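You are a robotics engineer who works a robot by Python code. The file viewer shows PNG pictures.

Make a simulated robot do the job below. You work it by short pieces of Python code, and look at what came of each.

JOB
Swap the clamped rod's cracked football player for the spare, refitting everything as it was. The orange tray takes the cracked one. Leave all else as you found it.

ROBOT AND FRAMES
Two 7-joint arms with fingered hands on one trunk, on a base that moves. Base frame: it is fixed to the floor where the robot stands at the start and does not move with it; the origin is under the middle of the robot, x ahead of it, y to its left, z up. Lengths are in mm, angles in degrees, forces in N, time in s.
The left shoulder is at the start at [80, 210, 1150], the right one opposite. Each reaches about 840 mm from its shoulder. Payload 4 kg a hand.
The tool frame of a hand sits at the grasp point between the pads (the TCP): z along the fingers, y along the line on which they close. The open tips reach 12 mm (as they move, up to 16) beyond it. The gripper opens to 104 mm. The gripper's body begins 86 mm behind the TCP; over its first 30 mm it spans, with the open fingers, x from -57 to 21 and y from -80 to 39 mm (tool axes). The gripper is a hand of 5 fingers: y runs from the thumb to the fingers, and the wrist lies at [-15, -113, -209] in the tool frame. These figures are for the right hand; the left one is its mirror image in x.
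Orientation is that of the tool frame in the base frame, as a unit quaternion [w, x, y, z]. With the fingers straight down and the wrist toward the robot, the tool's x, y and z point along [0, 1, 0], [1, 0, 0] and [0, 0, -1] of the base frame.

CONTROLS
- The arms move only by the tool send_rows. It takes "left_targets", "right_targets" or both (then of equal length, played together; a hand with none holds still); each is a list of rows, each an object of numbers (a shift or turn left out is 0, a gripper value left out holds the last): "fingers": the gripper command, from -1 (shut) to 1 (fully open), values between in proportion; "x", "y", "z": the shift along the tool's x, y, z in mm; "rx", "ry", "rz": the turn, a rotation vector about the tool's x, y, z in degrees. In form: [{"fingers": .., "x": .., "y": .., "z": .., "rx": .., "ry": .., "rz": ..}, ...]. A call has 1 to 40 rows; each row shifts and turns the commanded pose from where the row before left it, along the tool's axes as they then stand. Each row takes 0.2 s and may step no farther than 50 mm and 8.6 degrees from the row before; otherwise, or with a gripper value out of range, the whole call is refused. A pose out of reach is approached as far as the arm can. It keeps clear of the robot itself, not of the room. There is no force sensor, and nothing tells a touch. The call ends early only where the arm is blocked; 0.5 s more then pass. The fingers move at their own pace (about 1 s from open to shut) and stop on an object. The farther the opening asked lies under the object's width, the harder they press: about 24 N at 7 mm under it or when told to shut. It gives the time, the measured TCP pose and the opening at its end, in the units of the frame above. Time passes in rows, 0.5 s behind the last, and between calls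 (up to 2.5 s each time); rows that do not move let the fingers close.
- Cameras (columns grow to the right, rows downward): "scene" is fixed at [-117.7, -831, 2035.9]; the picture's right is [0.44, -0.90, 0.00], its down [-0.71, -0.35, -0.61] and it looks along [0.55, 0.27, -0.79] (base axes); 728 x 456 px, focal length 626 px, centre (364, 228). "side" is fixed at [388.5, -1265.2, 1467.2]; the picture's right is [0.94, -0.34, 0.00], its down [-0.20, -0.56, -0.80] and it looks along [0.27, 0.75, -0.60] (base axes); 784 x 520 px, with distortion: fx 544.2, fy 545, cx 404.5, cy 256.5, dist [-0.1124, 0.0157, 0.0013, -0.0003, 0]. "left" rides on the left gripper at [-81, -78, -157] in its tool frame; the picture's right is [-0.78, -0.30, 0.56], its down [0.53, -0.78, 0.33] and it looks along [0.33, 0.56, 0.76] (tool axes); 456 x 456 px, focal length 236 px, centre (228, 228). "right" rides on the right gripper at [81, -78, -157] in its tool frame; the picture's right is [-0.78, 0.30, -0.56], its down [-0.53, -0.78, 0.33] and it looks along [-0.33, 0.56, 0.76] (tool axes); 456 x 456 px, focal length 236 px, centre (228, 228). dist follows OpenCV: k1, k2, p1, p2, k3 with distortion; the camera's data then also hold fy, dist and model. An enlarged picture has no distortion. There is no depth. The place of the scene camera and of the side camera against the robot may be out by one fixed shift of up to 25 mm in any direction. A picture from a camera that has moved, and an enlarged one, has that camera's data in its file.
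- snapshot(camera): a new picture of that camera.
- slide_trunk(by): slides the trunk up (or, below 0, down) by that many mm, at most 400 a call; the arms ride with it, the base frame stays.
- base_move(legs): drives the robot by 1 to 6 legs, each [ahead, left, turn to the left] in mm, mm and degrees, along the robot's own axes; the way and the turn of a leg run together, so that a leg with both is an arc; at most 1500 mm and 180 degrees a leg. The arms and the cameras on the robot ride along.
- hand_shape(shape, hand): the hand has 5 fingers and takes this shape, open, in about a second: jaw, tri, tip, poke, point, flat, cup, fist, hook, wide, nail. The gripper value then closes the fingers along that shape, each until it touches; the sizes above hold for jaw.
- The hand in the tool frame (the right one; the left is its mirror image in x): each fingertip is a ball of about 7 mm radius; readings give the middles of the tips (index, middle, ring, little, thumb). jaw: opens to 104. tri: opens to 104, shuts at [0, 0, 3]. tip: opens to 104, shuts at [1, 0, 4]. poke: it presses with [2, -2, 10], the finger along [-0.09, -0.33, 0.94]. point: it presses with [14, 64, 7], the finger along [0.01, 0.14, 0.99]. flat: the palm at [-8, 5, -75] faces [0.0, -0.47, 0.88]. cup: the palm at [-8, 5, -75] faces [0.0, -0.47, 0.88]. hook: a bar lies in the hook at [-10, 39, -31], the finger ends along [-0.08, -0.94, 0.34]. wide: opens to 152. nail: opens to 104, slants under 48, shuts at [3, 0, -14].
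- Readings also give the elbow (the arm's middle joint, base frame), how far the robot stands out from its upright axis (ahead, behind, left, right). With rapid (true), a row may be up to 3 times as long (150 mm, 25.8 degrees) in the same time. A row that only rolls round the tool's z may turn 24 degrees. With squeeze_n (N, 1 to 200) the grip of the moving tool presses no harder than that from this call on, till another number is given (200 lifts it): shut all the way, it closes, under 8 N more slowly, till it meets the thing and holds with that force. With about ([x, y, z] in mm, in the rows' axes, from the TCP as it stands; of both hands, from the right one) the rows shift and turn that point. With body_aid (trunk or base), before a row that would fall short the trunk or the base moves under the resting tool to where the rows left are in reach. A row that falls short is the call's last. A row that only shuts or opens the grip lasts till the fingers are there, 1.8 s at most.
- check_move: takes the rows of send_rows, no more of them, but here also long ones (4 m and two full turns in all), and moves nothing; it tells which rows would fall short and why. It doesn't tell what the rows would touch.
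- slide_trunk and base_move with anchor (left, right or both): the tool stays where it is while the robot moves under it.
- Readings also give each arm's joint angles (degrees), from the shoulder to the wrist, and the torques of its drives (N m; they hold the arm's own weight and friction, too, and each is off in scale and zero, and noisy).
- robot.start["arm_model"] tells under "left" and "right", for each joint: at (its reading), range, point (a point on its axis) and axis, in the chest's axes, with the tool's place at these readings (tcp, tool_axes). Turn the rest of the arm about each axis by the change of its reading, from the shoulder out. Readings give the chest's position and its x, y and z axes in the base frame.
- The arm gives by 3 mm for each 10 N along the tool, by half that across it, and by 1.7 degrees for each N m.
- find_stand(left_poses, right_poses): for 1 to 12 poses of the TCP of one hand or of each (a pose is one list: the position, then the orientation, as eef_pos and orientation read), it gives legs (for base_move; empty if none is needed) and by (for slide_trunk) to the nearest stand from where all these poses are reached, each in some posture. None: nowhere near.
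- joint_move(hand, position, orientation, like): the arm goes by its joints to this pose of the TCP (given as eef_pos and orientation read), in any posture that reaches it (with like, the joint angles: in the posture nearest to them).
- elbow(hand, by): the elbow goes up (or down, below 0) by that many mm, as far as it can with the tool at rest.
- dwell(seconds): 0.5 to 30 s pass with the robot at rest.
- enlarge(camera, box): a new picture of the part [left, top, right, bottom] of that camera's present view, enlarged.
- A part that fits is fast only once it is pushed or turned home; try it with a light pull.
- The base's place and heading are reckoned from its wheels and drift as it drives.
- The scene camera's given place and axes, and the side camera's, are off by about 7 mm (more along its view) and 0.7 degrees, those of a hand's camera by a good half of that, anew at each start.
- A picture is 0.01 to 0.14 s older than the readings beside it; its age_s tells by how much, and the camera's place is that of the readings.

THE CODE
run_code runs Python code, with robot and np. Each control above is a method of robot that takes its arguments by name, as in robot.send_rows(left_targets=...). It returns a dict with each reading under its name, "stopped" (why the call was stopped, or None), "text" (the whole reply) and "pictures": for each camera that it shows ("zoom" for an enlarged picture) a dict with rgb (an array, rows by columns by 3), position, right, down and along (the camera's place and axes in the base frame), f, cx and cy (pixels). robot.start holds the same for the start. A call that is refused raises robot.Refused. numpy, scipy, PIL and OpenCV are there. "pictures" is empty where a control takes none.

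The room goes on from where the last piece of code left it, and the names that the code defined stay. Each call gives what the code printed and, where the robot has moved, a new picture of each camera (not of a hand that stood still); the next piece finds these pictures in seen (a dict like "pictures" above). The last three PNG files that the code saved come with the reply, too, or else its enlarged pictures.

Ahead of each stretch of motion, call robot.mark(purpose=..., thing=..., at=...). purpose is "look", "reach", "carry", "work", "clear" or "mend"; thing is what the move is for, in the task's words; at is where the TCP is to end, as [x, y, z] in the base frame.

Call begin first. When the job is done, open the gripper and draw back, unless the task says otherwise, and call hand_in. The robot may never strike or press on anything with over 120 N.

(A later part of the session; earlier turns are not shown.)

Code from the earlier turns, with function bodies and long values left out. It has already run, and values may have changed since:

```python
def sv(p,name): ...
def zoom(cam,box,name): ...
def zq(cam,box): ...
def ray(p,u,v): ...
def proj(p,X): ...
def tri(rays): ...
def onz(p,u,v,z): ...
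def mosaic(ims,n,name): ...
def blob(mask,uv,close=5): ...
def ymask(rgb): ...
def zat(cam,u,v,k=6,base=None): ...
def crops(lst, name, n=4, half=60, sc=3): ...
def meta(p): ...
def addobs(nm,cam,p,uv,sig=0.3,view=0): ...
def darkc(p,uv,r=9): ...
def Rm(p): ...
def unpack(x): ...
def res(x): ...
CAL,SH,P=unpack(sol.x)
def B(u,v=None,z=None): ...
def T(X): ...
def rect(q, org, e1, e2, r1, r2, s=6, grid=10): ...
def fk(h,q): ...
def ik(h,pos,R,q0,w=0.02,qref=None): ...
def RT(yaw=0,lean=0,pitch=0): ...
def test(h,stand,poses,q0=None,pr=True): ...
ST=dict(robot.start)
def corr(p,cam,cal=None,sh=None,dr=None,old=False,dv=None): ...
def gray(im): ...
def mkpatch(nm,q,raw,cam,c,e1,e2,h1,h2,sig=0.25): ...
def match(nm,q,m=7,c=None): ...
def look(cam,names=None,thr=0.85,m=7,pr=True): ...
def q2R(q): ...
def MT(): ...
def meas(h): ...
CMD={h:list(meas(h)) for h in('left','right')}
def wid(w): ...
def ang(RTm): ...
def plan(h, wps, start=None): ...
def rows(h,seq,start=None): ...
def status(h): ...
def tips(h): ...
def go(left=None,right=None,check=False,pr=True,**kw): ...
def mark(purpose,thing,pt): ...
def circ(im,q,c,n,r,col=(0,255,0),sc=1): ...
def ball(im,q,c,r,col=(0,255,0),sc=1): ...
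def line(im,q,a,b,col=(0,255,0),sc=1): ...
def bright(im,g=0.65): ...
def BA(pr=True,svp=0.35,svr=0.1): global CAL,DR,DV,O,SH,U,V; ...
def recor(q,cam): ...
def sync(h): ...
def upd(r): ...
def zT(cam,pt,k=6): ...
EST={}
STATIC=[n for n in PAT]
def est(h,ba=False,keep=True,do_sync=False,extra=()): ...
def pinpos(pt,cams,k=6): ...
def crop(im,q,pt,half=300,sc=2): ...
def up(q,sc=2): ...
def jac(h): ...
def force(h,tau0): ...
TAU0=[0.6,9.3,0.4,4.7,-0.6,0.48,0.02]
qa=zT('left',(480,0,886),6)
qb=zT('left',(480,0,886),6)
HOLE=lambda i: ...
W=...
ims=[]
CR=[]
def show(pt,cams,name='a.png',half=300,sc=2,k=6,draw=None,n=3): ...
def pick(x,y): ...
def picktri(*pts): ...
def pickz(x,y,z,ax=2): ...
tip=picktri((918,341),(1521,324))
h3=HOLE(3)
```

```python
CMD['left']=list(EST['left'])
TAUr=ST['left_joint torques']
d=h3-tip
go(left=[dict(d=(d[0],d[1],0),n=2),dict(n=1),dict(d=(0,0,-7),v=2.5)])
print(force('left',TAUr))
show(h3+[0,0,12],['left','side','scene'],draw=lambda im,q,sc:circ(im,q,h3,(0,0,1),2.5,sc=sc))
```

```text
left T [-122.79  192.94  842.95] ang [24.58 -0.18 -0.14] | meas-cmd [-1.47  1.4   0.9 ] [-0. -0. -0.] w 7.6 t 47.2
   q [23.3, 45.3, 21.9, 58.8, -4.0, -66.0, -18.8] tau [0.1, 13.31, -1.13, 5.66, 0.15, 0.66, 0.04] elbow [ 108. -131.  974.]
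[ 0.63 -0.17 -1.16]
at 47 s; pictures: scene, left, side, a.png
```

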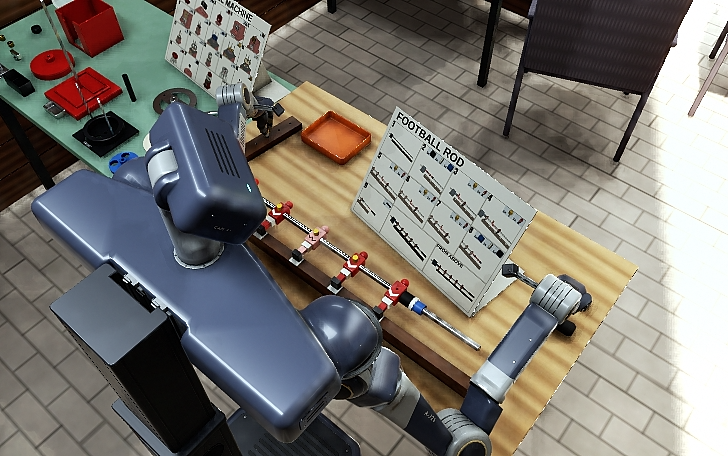

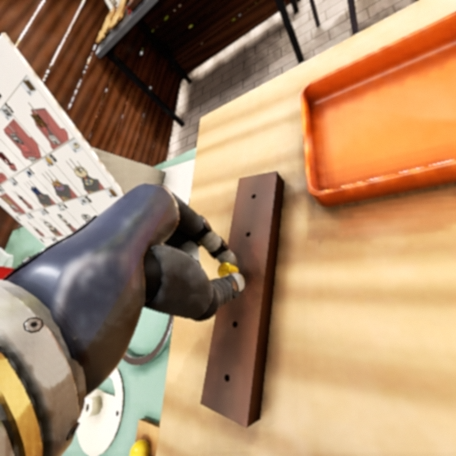

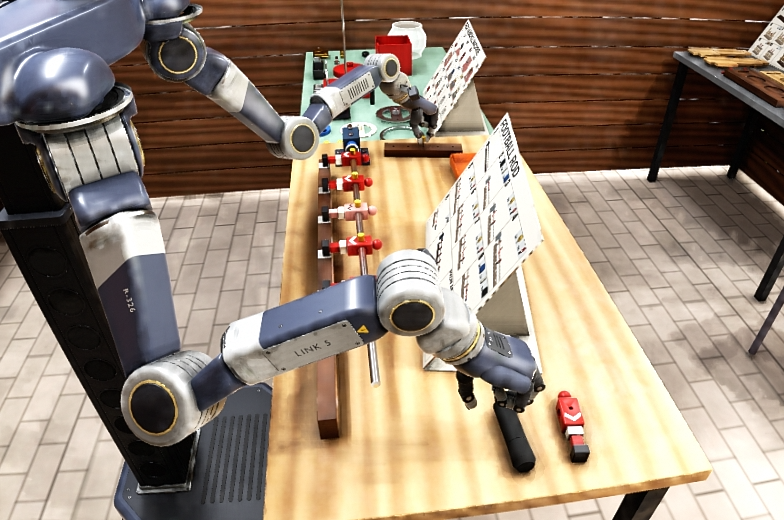

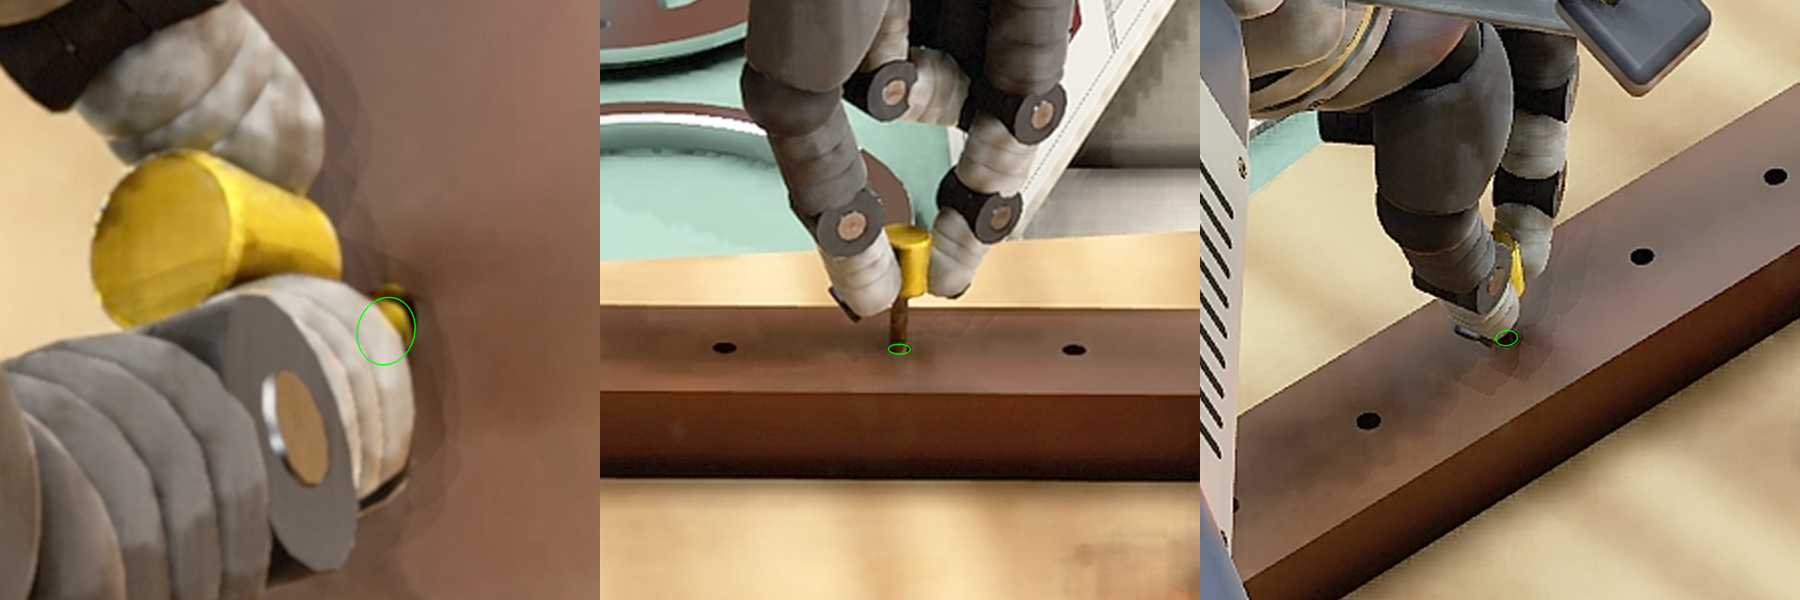

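```python
go(left=[dict(d=(0.3,-0.5,-8.8),v=3)])
print(force('left',TAUr))
mark('clear','pin of the outer player',(h3[0],h3[1],870))
go(left=[dict(w=10,n=1),dict(w=22,n=3),dict(d=(0,0,30),v=15)])
mark('reach','pin of the second player',(360,0,884))
go(left=[dict(p=(-80,150,915),v=40),dict(p=(120,20,935),R=RT(5),v=48),dict(p=(335,0,928),R=RT(),w=28,v=48),dict(p=(360,0,902),v=20,e='o')])
est('left',ba=True)
show(h3+[0,0,12],['side','scene'],draw=lambda im,q,sc:circ(im,q,h3,(0,0,1),2.5,sc=sc))
```

```text
left T [-121.92  191.39  834.05] ang [24.58 -0.18 -0.14] | meas-cmd [-0.9   0.35  0.8 ] [-0. -0. -0.] w 7.6 t 48.1
   q [23.3, 44.7, 22.0, 58.1, -3.7, -64.7, -18.9] tau [0.53, 13.01, -1.06, 5.78, 0.16, 0.7, 0.0] elbow [ 108. -135.  973.]
[ 0.14 -0.32 -1.42]
left T [-122.62  193.08  863.85] ang [24.58 -0.11 -0.23] | meas-cmd [-1.6   2.04  0.6 ] [ 0.05  0.1  -0.  ] w 23.7 t 50.2
   q [23.2, 46.6, 21.5, 60.9, -4.4, -69.3, -18.3] tau [0.63, 14.29, -1.43, 5.19, 0.14, 0.77, 0.06] elbow [ 107. -128.  978.]
left T [358.91   2.18 901.95] ang [0.06 0.07 0.09] | meas-cmd [-1.09  2.18 -0.05] [-0.09  0.07  0.06] w 26.8 t 54.4
   q [-30.9, 13.1, -8.1, 117.5, -21.0, -99.8, 30.1] tau [0.65, 5.72, 0.49, 4.82, -0.45, 0.73, -0.04] elbow [ 204. -278.  902.]
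chi2 47.7 dof 265 max 1.7 spacing 120.00 O [ 686.59 -103.18    1.23] ang -12.97 DR [-0.89 -1.52 -0.17] sd pin5 [0.56 0.62 0.73]
  left [-0.12  0.43 -4.76  0.35  0.1  -0.03] [0.65 0.68 0.7  0.08 0.08 0.07]
  right [-2.02 -1.58  1.89 -0.12 -0.01 -0.12] [0.64 0.61 0.74 0.09 0.07 0.08]
  last views {('left', 19): array([-0.03, -0.03,  0.21,  0.  ,  0.  ,  0.  ]), ('left', 20): array([ 0.55,  0.11, -0.14, -0.01, -0.03,  0.01])}
 est left 9 pts dv [ 0.55  0.11 -0.14 -0.01 -0.03  0.01] res 0.06 T [358.75   2.73 901.82] ang [0.07 0.06 0.05] est-cmd [-1.31  2.7  -0.2 ]
at 54 s; pictures: scene, left, side, a.png
```

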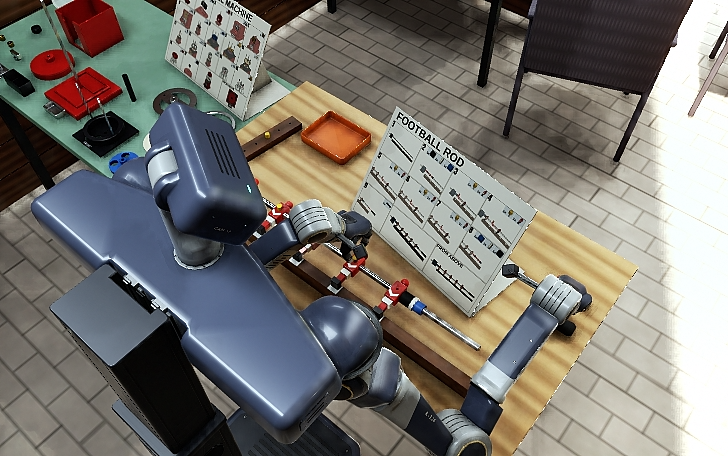

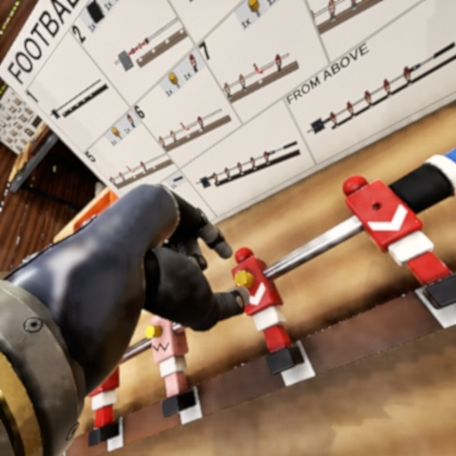

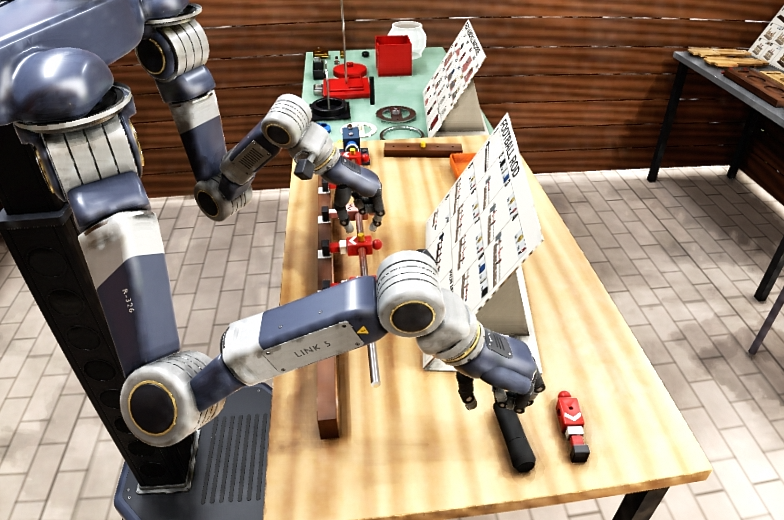

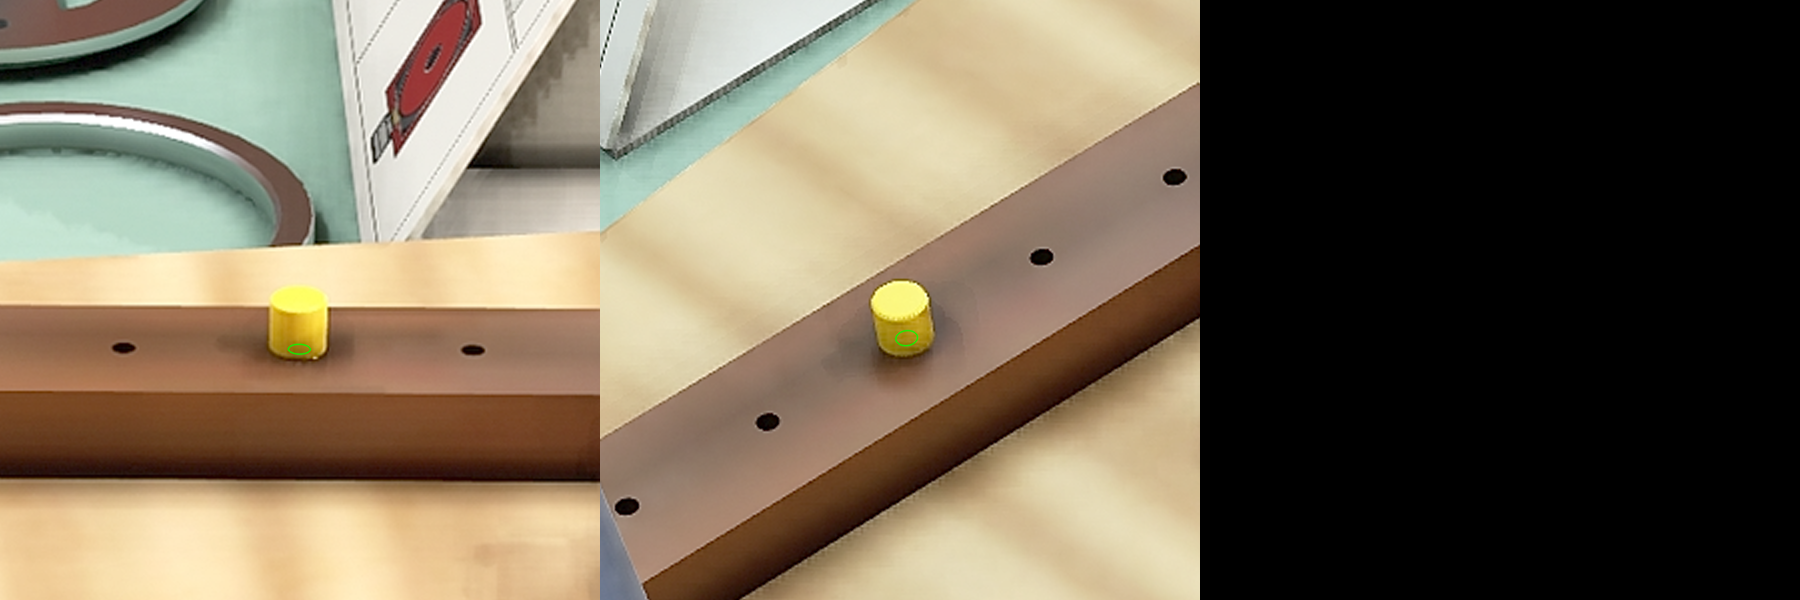

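```python
def psync(h): CMD[h][0]=EST[h][0].copy()
psync('left')
STATIC.remove('chev4')
go(left=[dict(p=(360,0,890),w=22,n=1),dict(p=(360,0,883),w=20,n=2),dict(p=(360,0,882),w=15,n=1),dict(w=0,n=1),dict(n=6)])
est('left',keep=False); print(ST['left_fingertips']); TAU0=ST['left_joint torques']
qa=zT('left',(360,0,882),6)
mark('work','pin of the second player',(360,0,910))
go(left=[dict(d=(0,0,12),v=3)])
print(force('left',TAU0)); est('left',keep=False); print(ST['left_fingertips'])
qb=zT('left',(360,0,882),6)
ims=[]
for q,z in((qa,885.3),(qb,895)):
    im=up(q); circ(im,q,(360,0,z),(0,0,1),6.2,sc=2); ims.append(crop(im,q,(360,0,882)))
q=zT('side',(360,0,882)); ims.append(crop(up(q),q,(360,0,882)))
mosaic(ims,3,'a.png')
```

```text
left T [361.04  -1.42 882.57] ang [0.05 0.07 0.09] | meas-cmd [ 1.04 -1.42  0.57] [-0.09  0.07  0.06] w 12.0 t 57.6
   q [-31.0, 9.6, -8.4, 116.5, -21.5, -95.6, 31.9] tau [0.42, 5.88, 0.14, 5.1, -0.46, 0.65, -0.01] elbow [ 195. -291.  900.]
 est left 7 pts dv [-0.38  0.01 -0.6  -0.05  0.03  0.04] res 0.04 T [361.16  -1.82 881.95] ang [0.09 0.01 0.11] est-cmd [ 1.16 -1.82 -0.05]
[[-2.5, 10.9, 2.7], [9.3, -2.4, -57.9], [24.4, -5.3, -65.1], [36.3, -5.8, -69.8], [-0.2, -9.8, 1.5]]
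left T [359.41  -1.9  894.97] ang [0.05 0.07 0.09] | meas-cmd [-0.59 -1.9   0.97] [-0.09  0.07  0.06] w 11.9 t 59.2
   q [-31.1, 11.4, -8.4, 117.5, -21.5, -98.2, 31.1] tau [0.16, 6.21, -0.01, 4.49, -0.25, 0.28, 0.01] elbow [ 199. -283.  905.]
[ 0.28 -1.13 -0.47]
 est left 8 pts dv [ 1.29 -0.71  0.19 -0.06  0.01  0.03] res 0.06 T [359.84  -0.5  895.14] ang [0.08 0.01 0.09] est-cmd [-0.16 -0.5   1.14]
[[-2.5, 10.9, 2.7], [9.3, -2.4, -57.9], [24.4, -5.3, -65.1], [36.3, -5.8, -69.8], [0.4, -9.7, 2.0]]
at 59 s; pictures: scene, left, side, a.png
```

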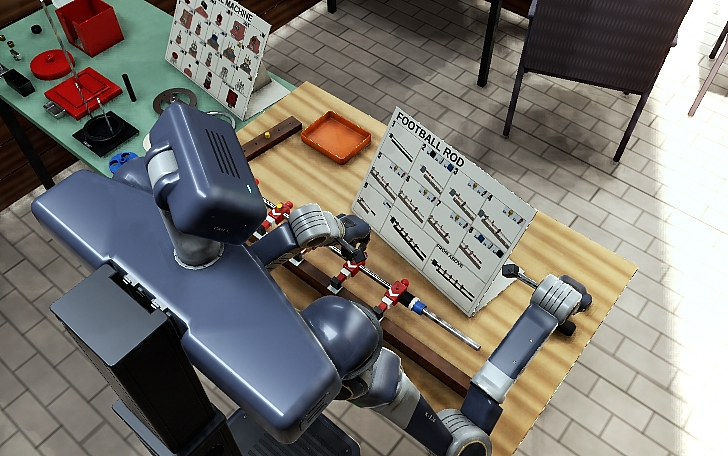

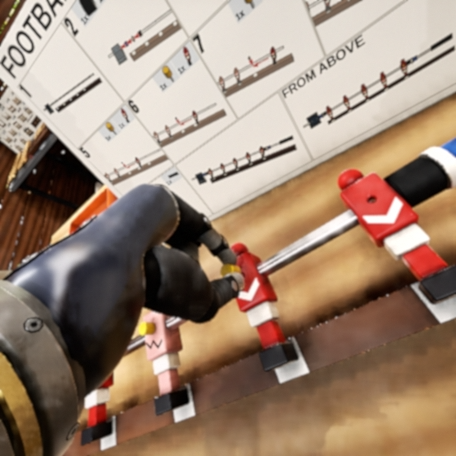

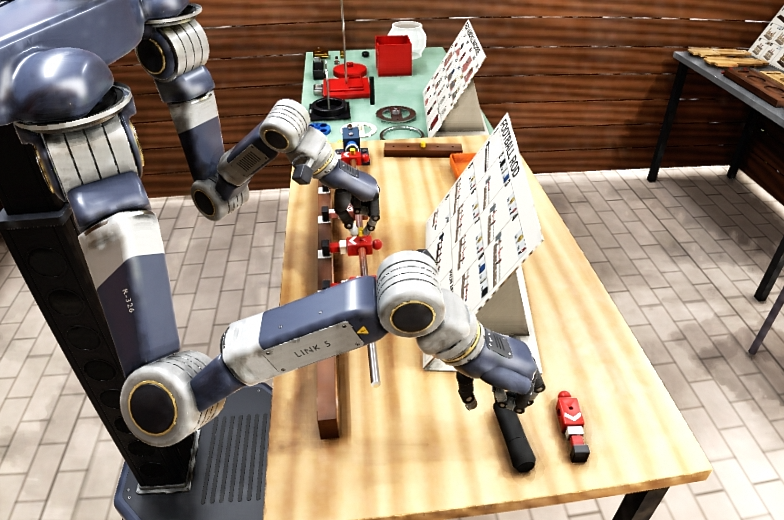

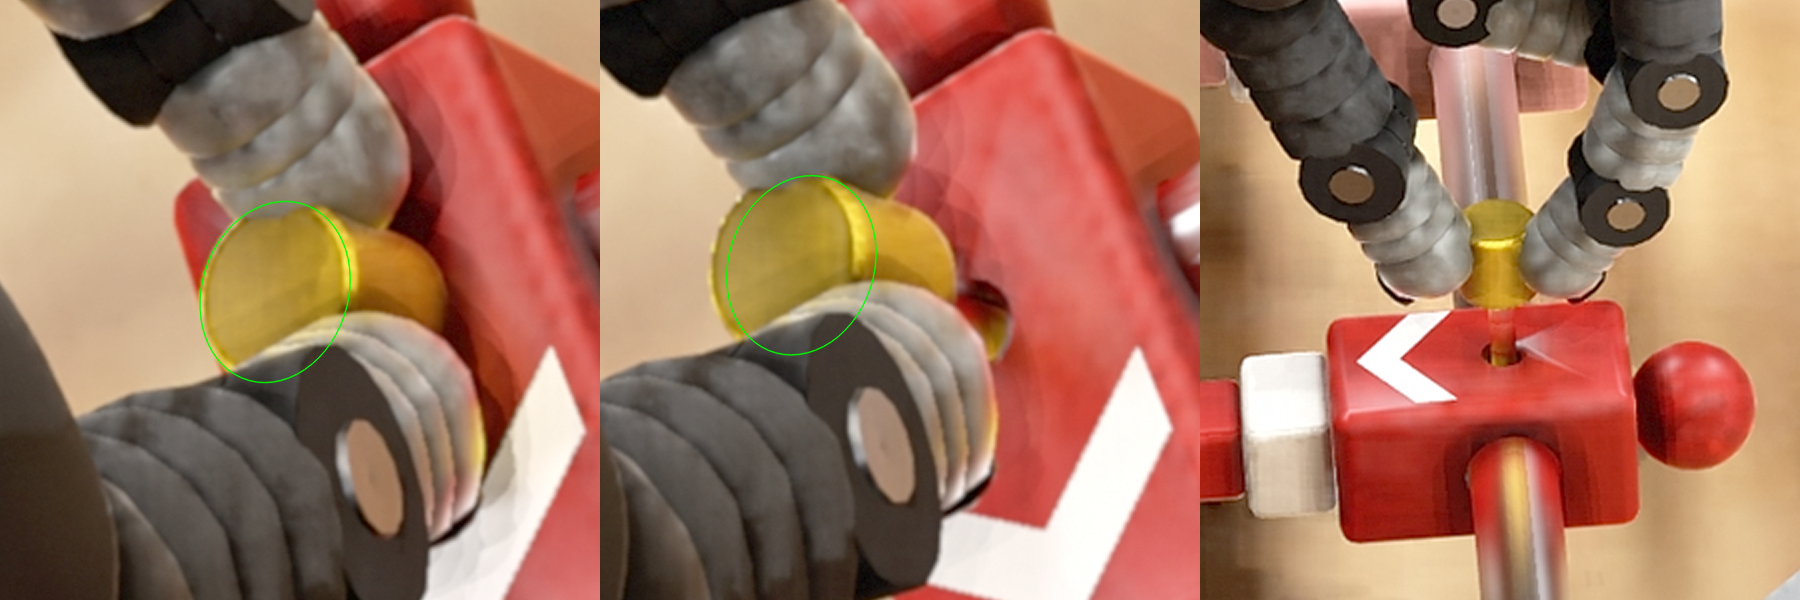

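```python
h2=HOLE(2)
mark('carry','pin of the second player',(h2[0],h2[1],833))
W=[dict(d=(0,0,14),v=7),dict(p=(340,0,940),v=25),dict(p=(80,20,942),R=RT(5),v=48),dict(p=(-95,125,910),R=RT(25),v=45),dict(p=(h2[0],h2[1],880),v=30),dict(p=(h2[0],h2[1],854),v=13,e='o')]
go(left=W)
est('left',extra=['hole1','hole4','hole5'])
show(h2+[0,0,12],['left','side','scene'],draw=lambda im,q,sc:circ(im,q,h2,(0,0,1),2.5,sc=sc))
```

```text
left T [-126.95  150.36  855.67] ang [25.06  0.02  0.16] | meas-cmd [ 0.77 -2.47  1.67] [-0.15 -0.05  0.06] w 12.0 t 64.2
   q [23.2, 41.0, 24.7, 69.2, -2.9, -72.4, -22.1] tau [0.21, 13.27, -1.47, 5.6, 0.19, 0.63, 0.06] elbow [ 116. -150.  960.]
 est left 3 pts dv [ 0.19  0.02 -1.04  0.    0.01  0.03] res 0.08 T [-127.    150.53  854.64] ang [25.09  0.02  0.17] est-cmd [ 0.72 -2.3   0.64]
at 64 s; pictures: scene, left, side, a.png
```

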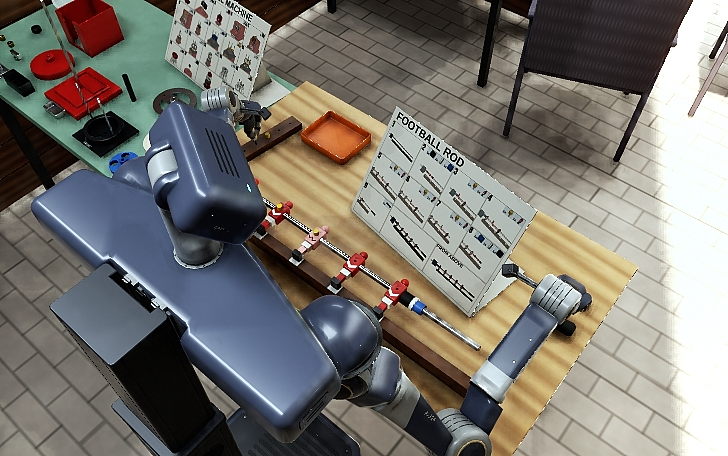

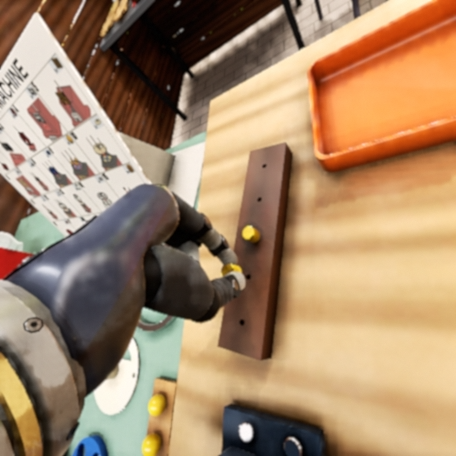

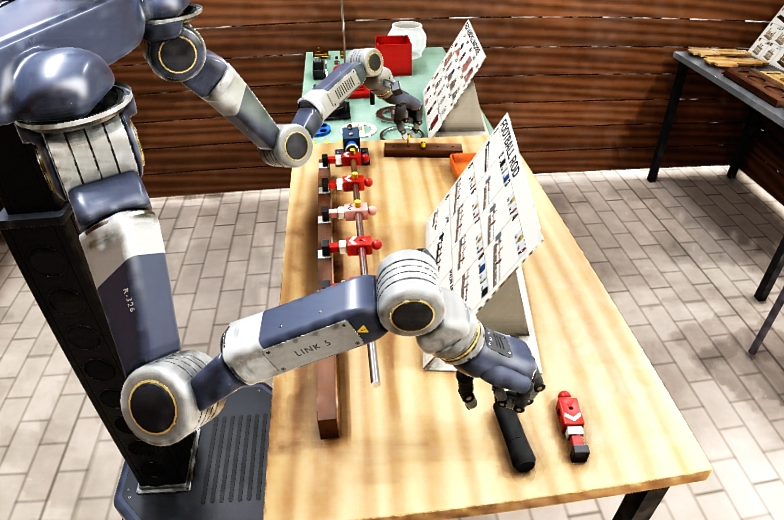

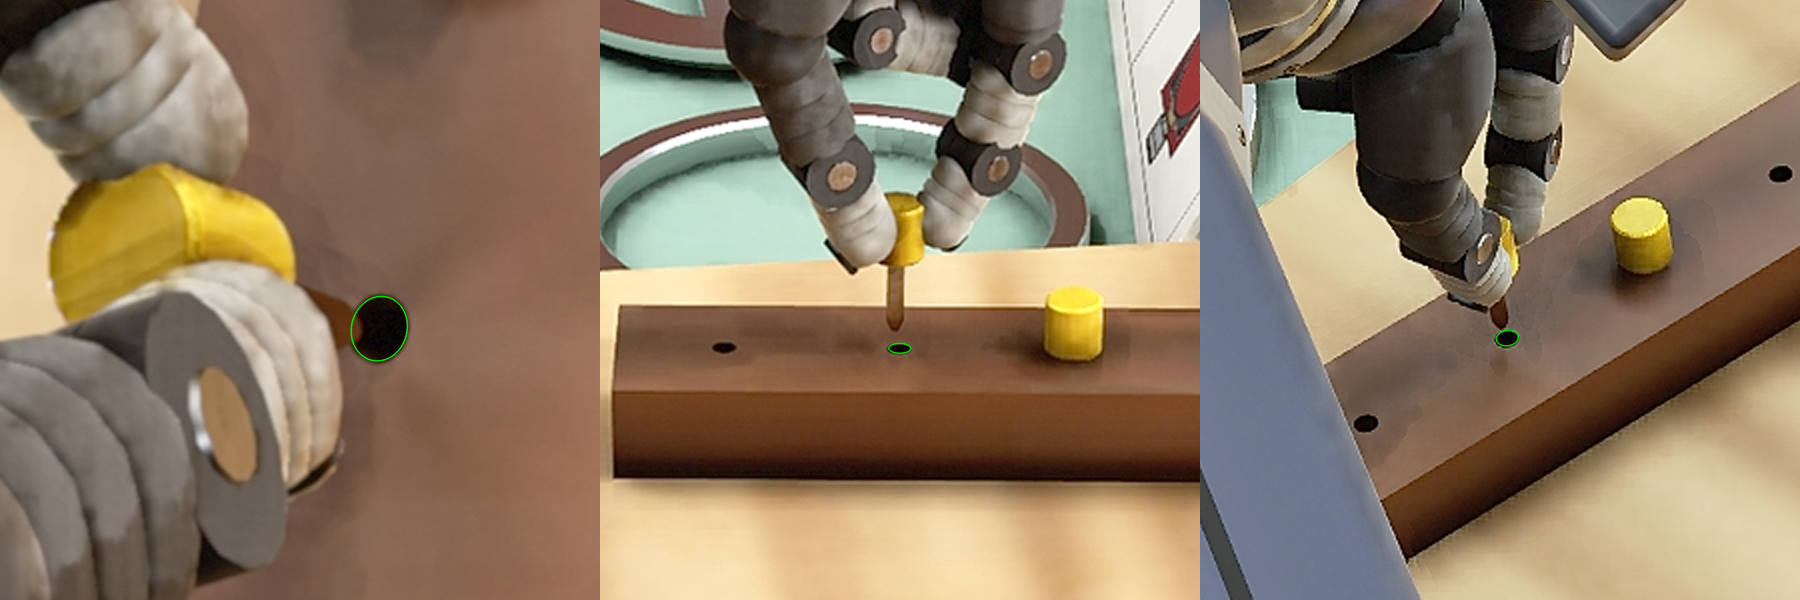

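```python
tip=picktri((895,331),(1503,327),(359,331)); print(h2)
psync('left'); TAUr=ST['left_joint torques']; d=h2-tip
go(left=[dict(d=(d[0],d[1],-1),n=2),dict(d=(0,0,-10),v=2.5)])
print(force('left',TAUr))
show(h2+[0,0,12],['left','side','scene'],draw=lambda im,q,sc:circ(im,q,h2,(0,0,1),2.5,sc=sc))
```

```text
tri [-126.86  151.65  826.25] [0.09 0.14 0.14]
[-127.73  152.83  821.39]
left T [-127.96  152.49  844.57] ang [25.06  0.02  0.16] | meas-cmd [-0.08  0.79  0.93] [-0.15 -0.05  0.06] w 12.0 t 65.8
   q [23.3, 40.4, 24.7, 67.8, -2.6, -70.5, -22.2] tau [0.53, 12.64, -0.99, 5.46, 0.26, 0.79, 0.01] elbow [ 117. -150.  959.]
[-1.07  0.78 -1.48]
at 66 s; pictures: scene, left, side, a.png
```

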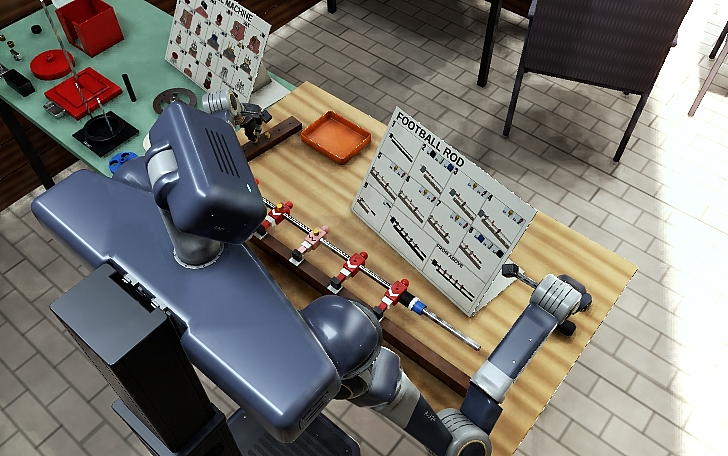

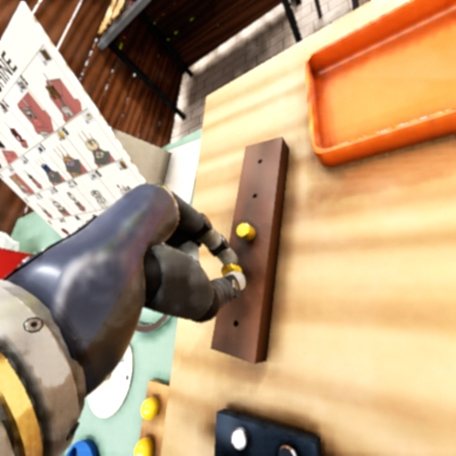

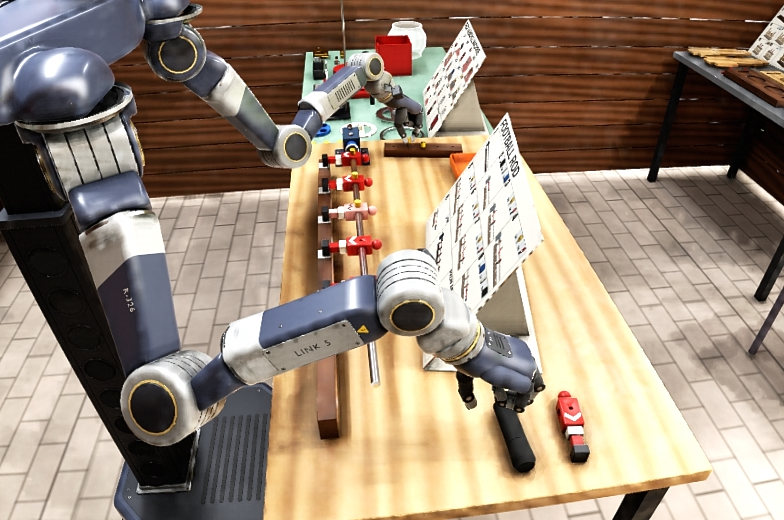

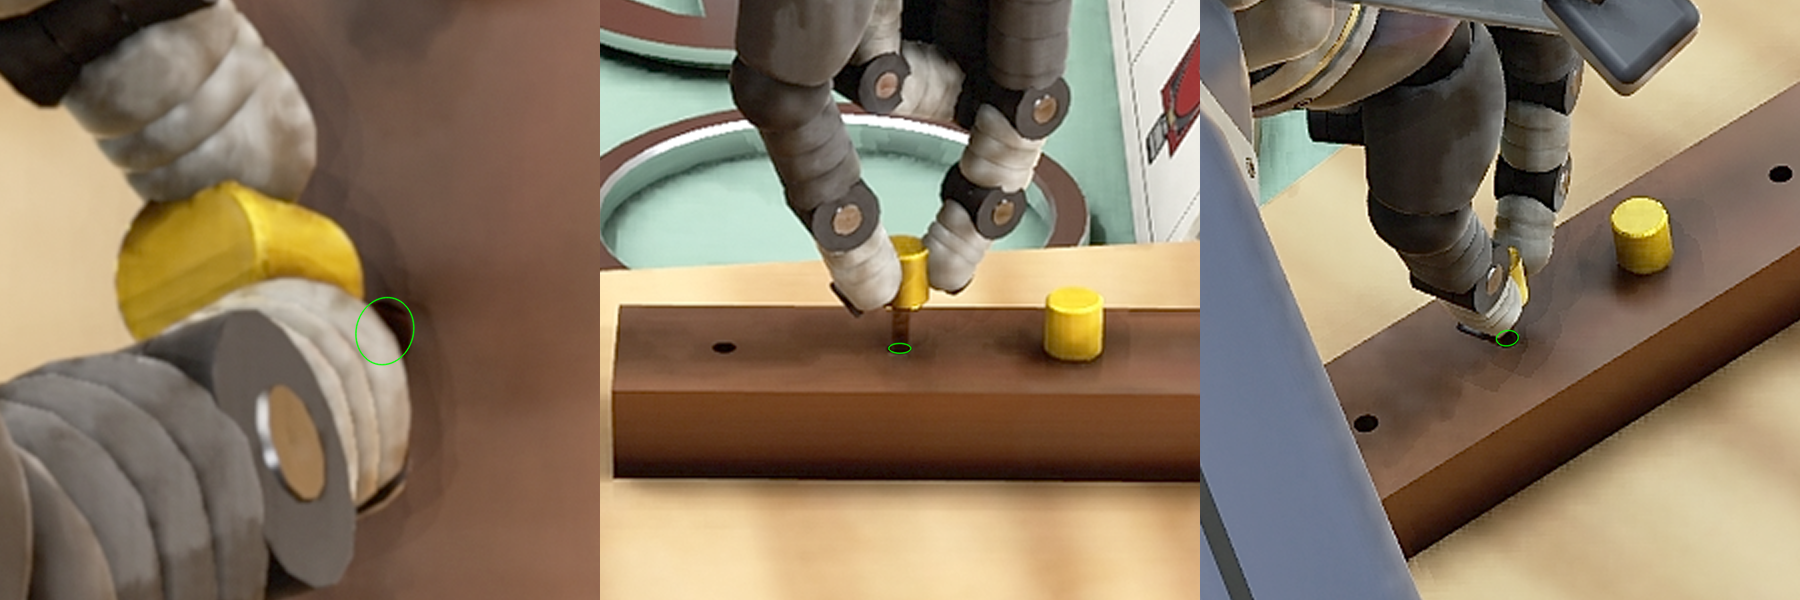

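```python
go(left=[dict(d=(0,-0.9,-10),v=3.5)])
mark('clear','pin of the second player',(h2[0],h2[1],870))
go(left=[dict(w=10,n=1),dict(w=21,n=3),dict(d=(0,0,30),v=15)])
mark('reach','pin of the cracked player',(240,0,882))
go(left=[dict(p=(-85,125,915),v=40),dict(p=(80,20,935),R=RT(5),v=48),dict(p=(218,0,928),R=RT(),w=28,v=46),dict(p=(240,0,902),v=20,e='o')])
est('left',ba=True)
show(h2+[0,0,12],['side','scene'])
```

```text
left T [-127.84  151.08  833.27] ang [25.06  0.02  0.16] | meas-cmd [ 0.04  0.28 -0.37] [-0.15 -0.05  0.06] w 12.0 t 66.8
   q [23.4, 39.6, 24.9, 67.1, -2.3, -69.1, -22.4] tau [0.08, 12.41, -1.16, 5.67, 0.19, 0.81, 0.07] elbow [ 121. -154.  956.]
left T [-128.68  150.27  863.97] ang [25.06  0.02  0.16] | meas-cmd [-0.8  -0.53  0.33] [-0.15 -0.05  0.06] w 18.6 t 68.7
   q [23.4, 41.7, 24.3, 69.9, -3.1, -73.8, -21.8] tau [0.58, 13.51, -1.52, 5.19, 0.25, 0.65, 0.02] elbow [ 117. -144.  962.]
left T [240.04  -0.03 903.37] ang [0.21 0.13 0.34] | meas-cmd [ 0.04 -0.03  1.37] [-0.34  0.12  0.21] w 23.8 t 72.5
   q [-14.8, 3.7, 2.9, 127.9, -7.6, -95.4, 8.9] tau [0.87, 3.88, 0.17, 4.76, -0.09, 0.88, -0.03] elbow [ 182. -323.  898.]
chi2 56.4 dof 279 max 1.9 spacing 120.00 O [ 686.76 -103.21    1.29] ang -12.98 DR [-0.83 -1.29 -0.18] sd pin5 [0.55 0.61 0.73]
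  left [ 0.06  0.36 -4.83  0.37  0.1  -0.03] [0.63 0.66 0.69 0.08 0.07 0.06]
  right [-1.98 -1.56  1.86 -0.12 -0.01 -0.11] [0.64 0.6  0.74 0.08 0.07 0.08]
  last views {('left', 23): array([ 0.1 ,  0.01, -0.57,  0.  ,  0.01,  0.02]), ('left', 24): array([-0.42, -1.02,  0.09, -0.06, -0.  , -0.04])}
 est left 4 pts dv [-0.42 -1.02  0.09 -0.06 -0.   -0.04] res 0.08 T [241.15  -0.3  903.37] ang [0.19 0.06 0.32] est-cmd [ 1.14 -0.19  1.43]
at 73 s; pictures: scene, left, side, a.png
```

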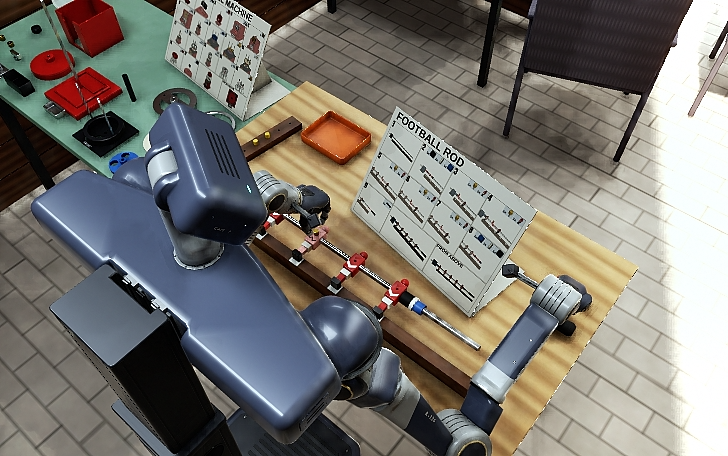

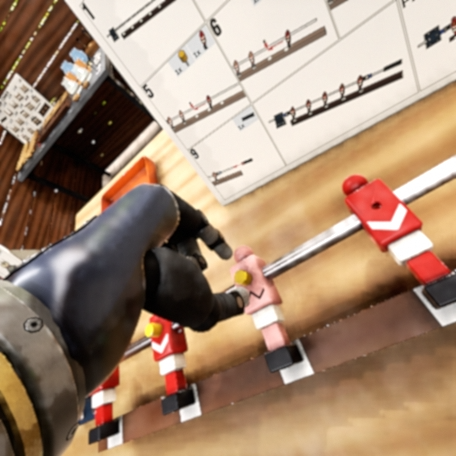

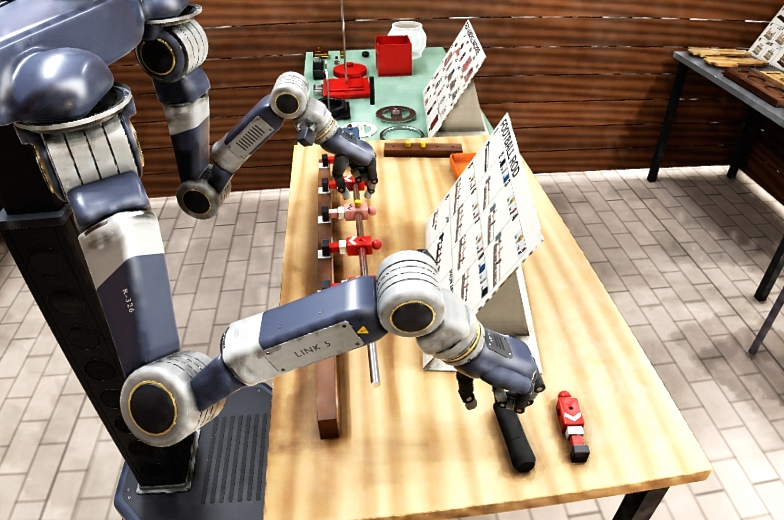

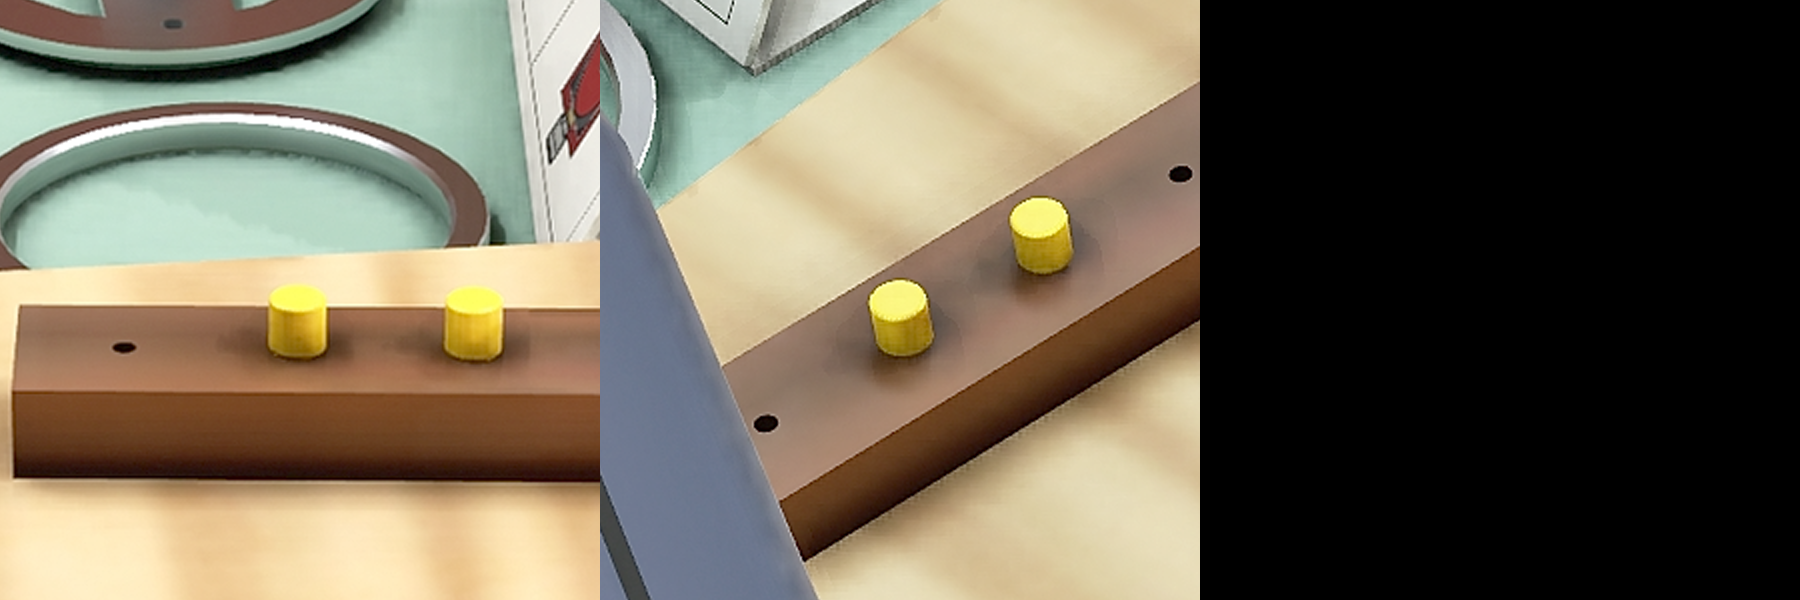

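```python
def psync(h,f=1): CMD[h][0]=CMD[h][0]+f*(EST[h][0]-CMD[h][0])
psync('left',0.5)
STATIC.remove('chev3')
go(left=[dict(p=(239.8,0,890),w=22,n=1),dict(p=(239.8,0,883),w=20,n=2),dict(p=(239.8,0,881.8),w=15,n=1),dict(w=0,n=1),dict(n=6)])
est('left',keep=False); print(ST['left_fingertips']); TAU0=ST['left_joint torques']
mark('work','pin of the cracked player',(240,0,910))
go(left=[dict(d=(0,0,12),v=3)])
print(force('left',TAU0)); est('left',keep=False); print(ST['left_fingertips'])
show((240,0,882),['left','side'],draw=lambda im,q,sc:circ(im,q,(240,0,896),(0,0,1),6.2,sc=sc))
```

```text
left T [240.1    1.   882.61] ang [0.07 0.23 0.11] | meas-cmd [0.3  1.   0.81] [-0.11  0.23  0.05] w 10.7 t 75.1
   q [-14.6, 0.1, 2.9, 126.1, -7.3, -89.9, 9.6] tau [0.55, 2.54, 0.27, 3.68, -0.33, 0.29, -0.08] elbow [ 176. -339.  899.]
 est left 3 pts dv [ 0.2   0.45 -0.79 -0.05  0.    0.12] res 0.05 T [239.68   1.04 881.8 ] ang [0.18 0.18 0.1 ] est-cmd [-0.12  1.04 -0.  ]
[[-1.3, 9.5, 2.9], [9.1, -2.4, -59.1], [25.4, -4.9, -65.0], [37.0, -6.2, -70.4], [1.6, -11.7, 1.5]]
left T [239.35  -0.61 893.21] ang [0.23 0.23 0.11] | meas-cmd [-0.45 -0.61 -0.59] [-0.11  0.23  0.21] w 12.0 t 76.2
   q [-14.5, 1.8, 2.9, 127.4, -7.4, -92.7, 9.1] tau [0.38, 5.09, 0.23, 5.33, 0.0, 0.78, -0.03] elbow [ 182. -332.  898.]
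[ 0.84 -0.61  5.96]
 est left 4 pts dv [ 0.19  0.47 -0.12 -0.08 -0.    0.  ] res 0.09 T [238.88  -0.53 893.05] ang [0.23 0.15 0.09] est-cmd [-0.92 -0.53 -0.75]
[[-0.9, 9.3, 3.3], [9.1, -2.4, -59.1], [24.8, -4.4, -66.1], [36.8, -5.1, -70.7], [-2.0, -11.5, 2.0]]
at 76 s; pictures: scene, left, side, a.png
```

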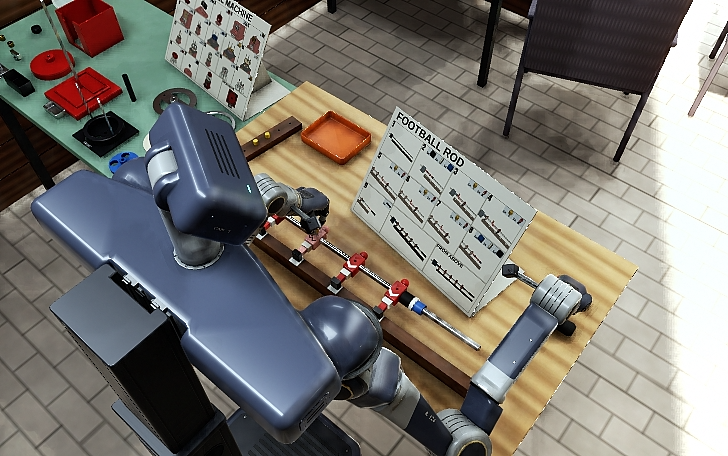

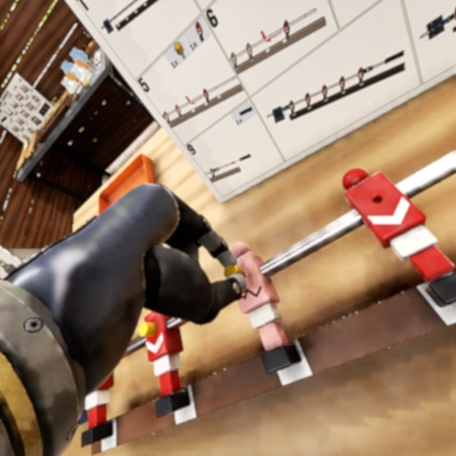

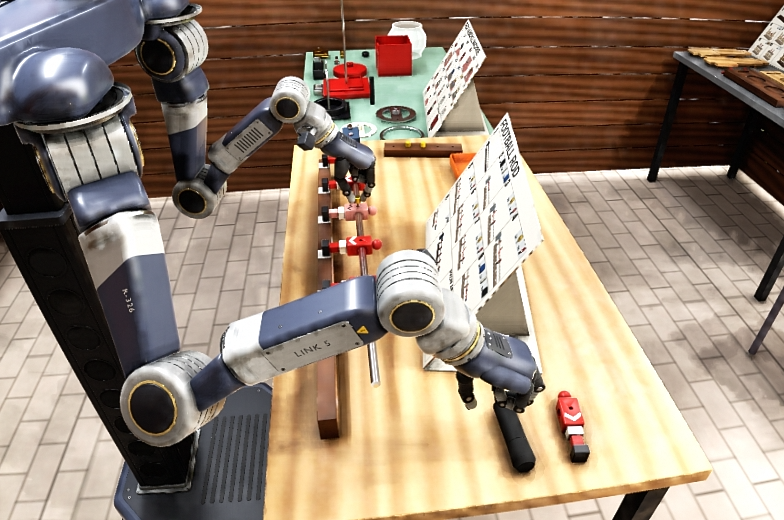

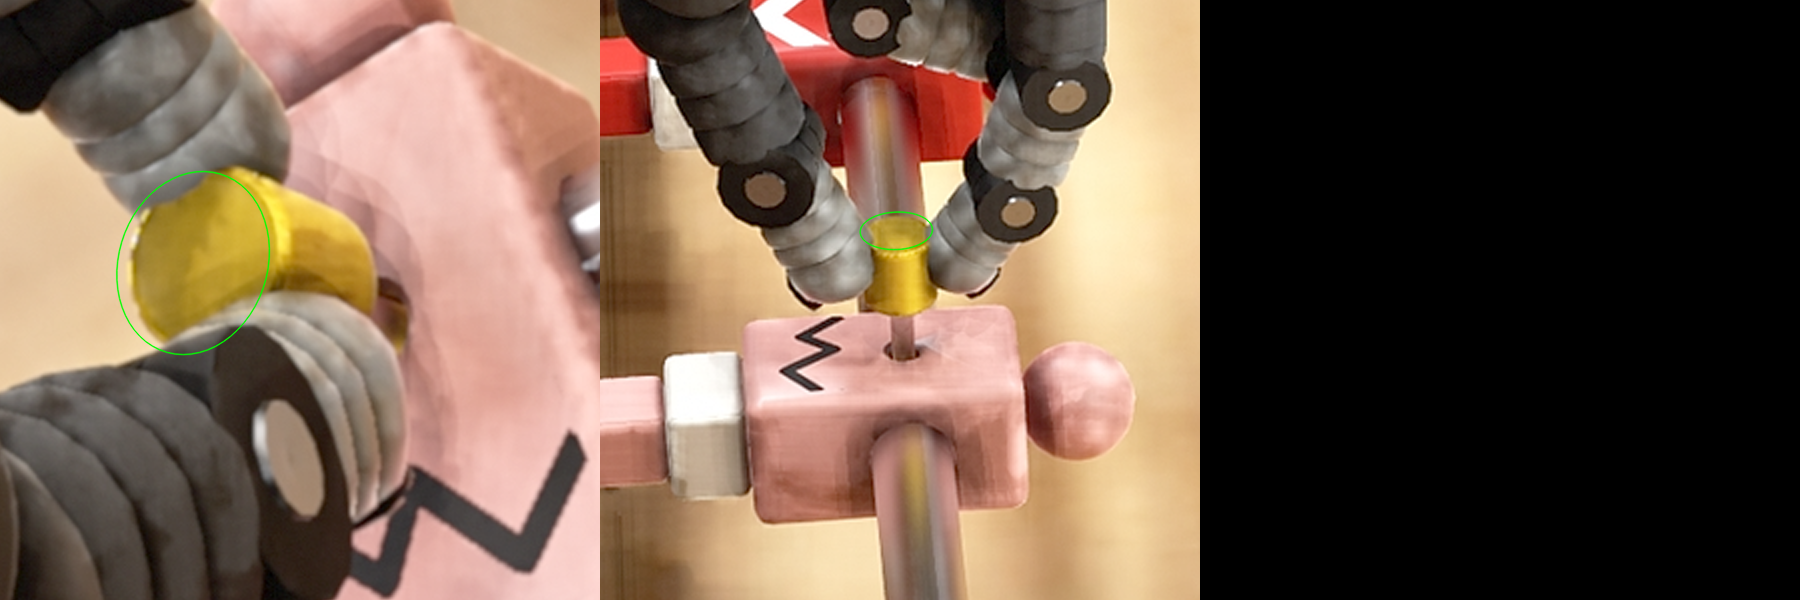

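```python
h1=HOLE(1)
mark('carry','pin of the cracked player',(h1[0],h1[1],833))
W=[dict(d=(0,0,15),v=5),dict(p=(220,0,940),v=25),dict(p=(60,25,942),R=RT(8),v=48),dict(p=(-100,95,912),R=RT(25),v=45),dict(p=(h1[0],h1[1],880),v=30),dict(p=(h1[0],h1[1],854),v=13,e='o')]
go(left=W)
est('left',extra=['hole4','hole5'],keep=False)
show(h1+[0,0,12],['left','side','scene'],draw=lambda im,q,sc:circ(im,q,h1,(0,0,1),2.5,sc=sc))
```

```text
left T [-135.04  114.33  853.51] ang [24.91  0.19  0.31] | meas-cmd [-2.17  1.22 -0.49] [-0.36  0.05 -0.09] w 11.1 t 80.4
   q [24.2, 37.0, 26.8, 75.8, -0.8, -75.8, -26.0] tau [0.21, 11.63, -1.23, 5.88, 0.25, 0.69, 0.03] elbow [ 124. -165.  951.]
 est left 2 pts dv [-0.55  0.11 -0.31  0.    0.02 -0.  ] res 0.09 T [-135.02  113.77  853.21] ang [24.9   0.2   0.33] est-cmd [-2.15  0.65 -0.79]
at 80 s; pictures: scene, left, side, a.png
```

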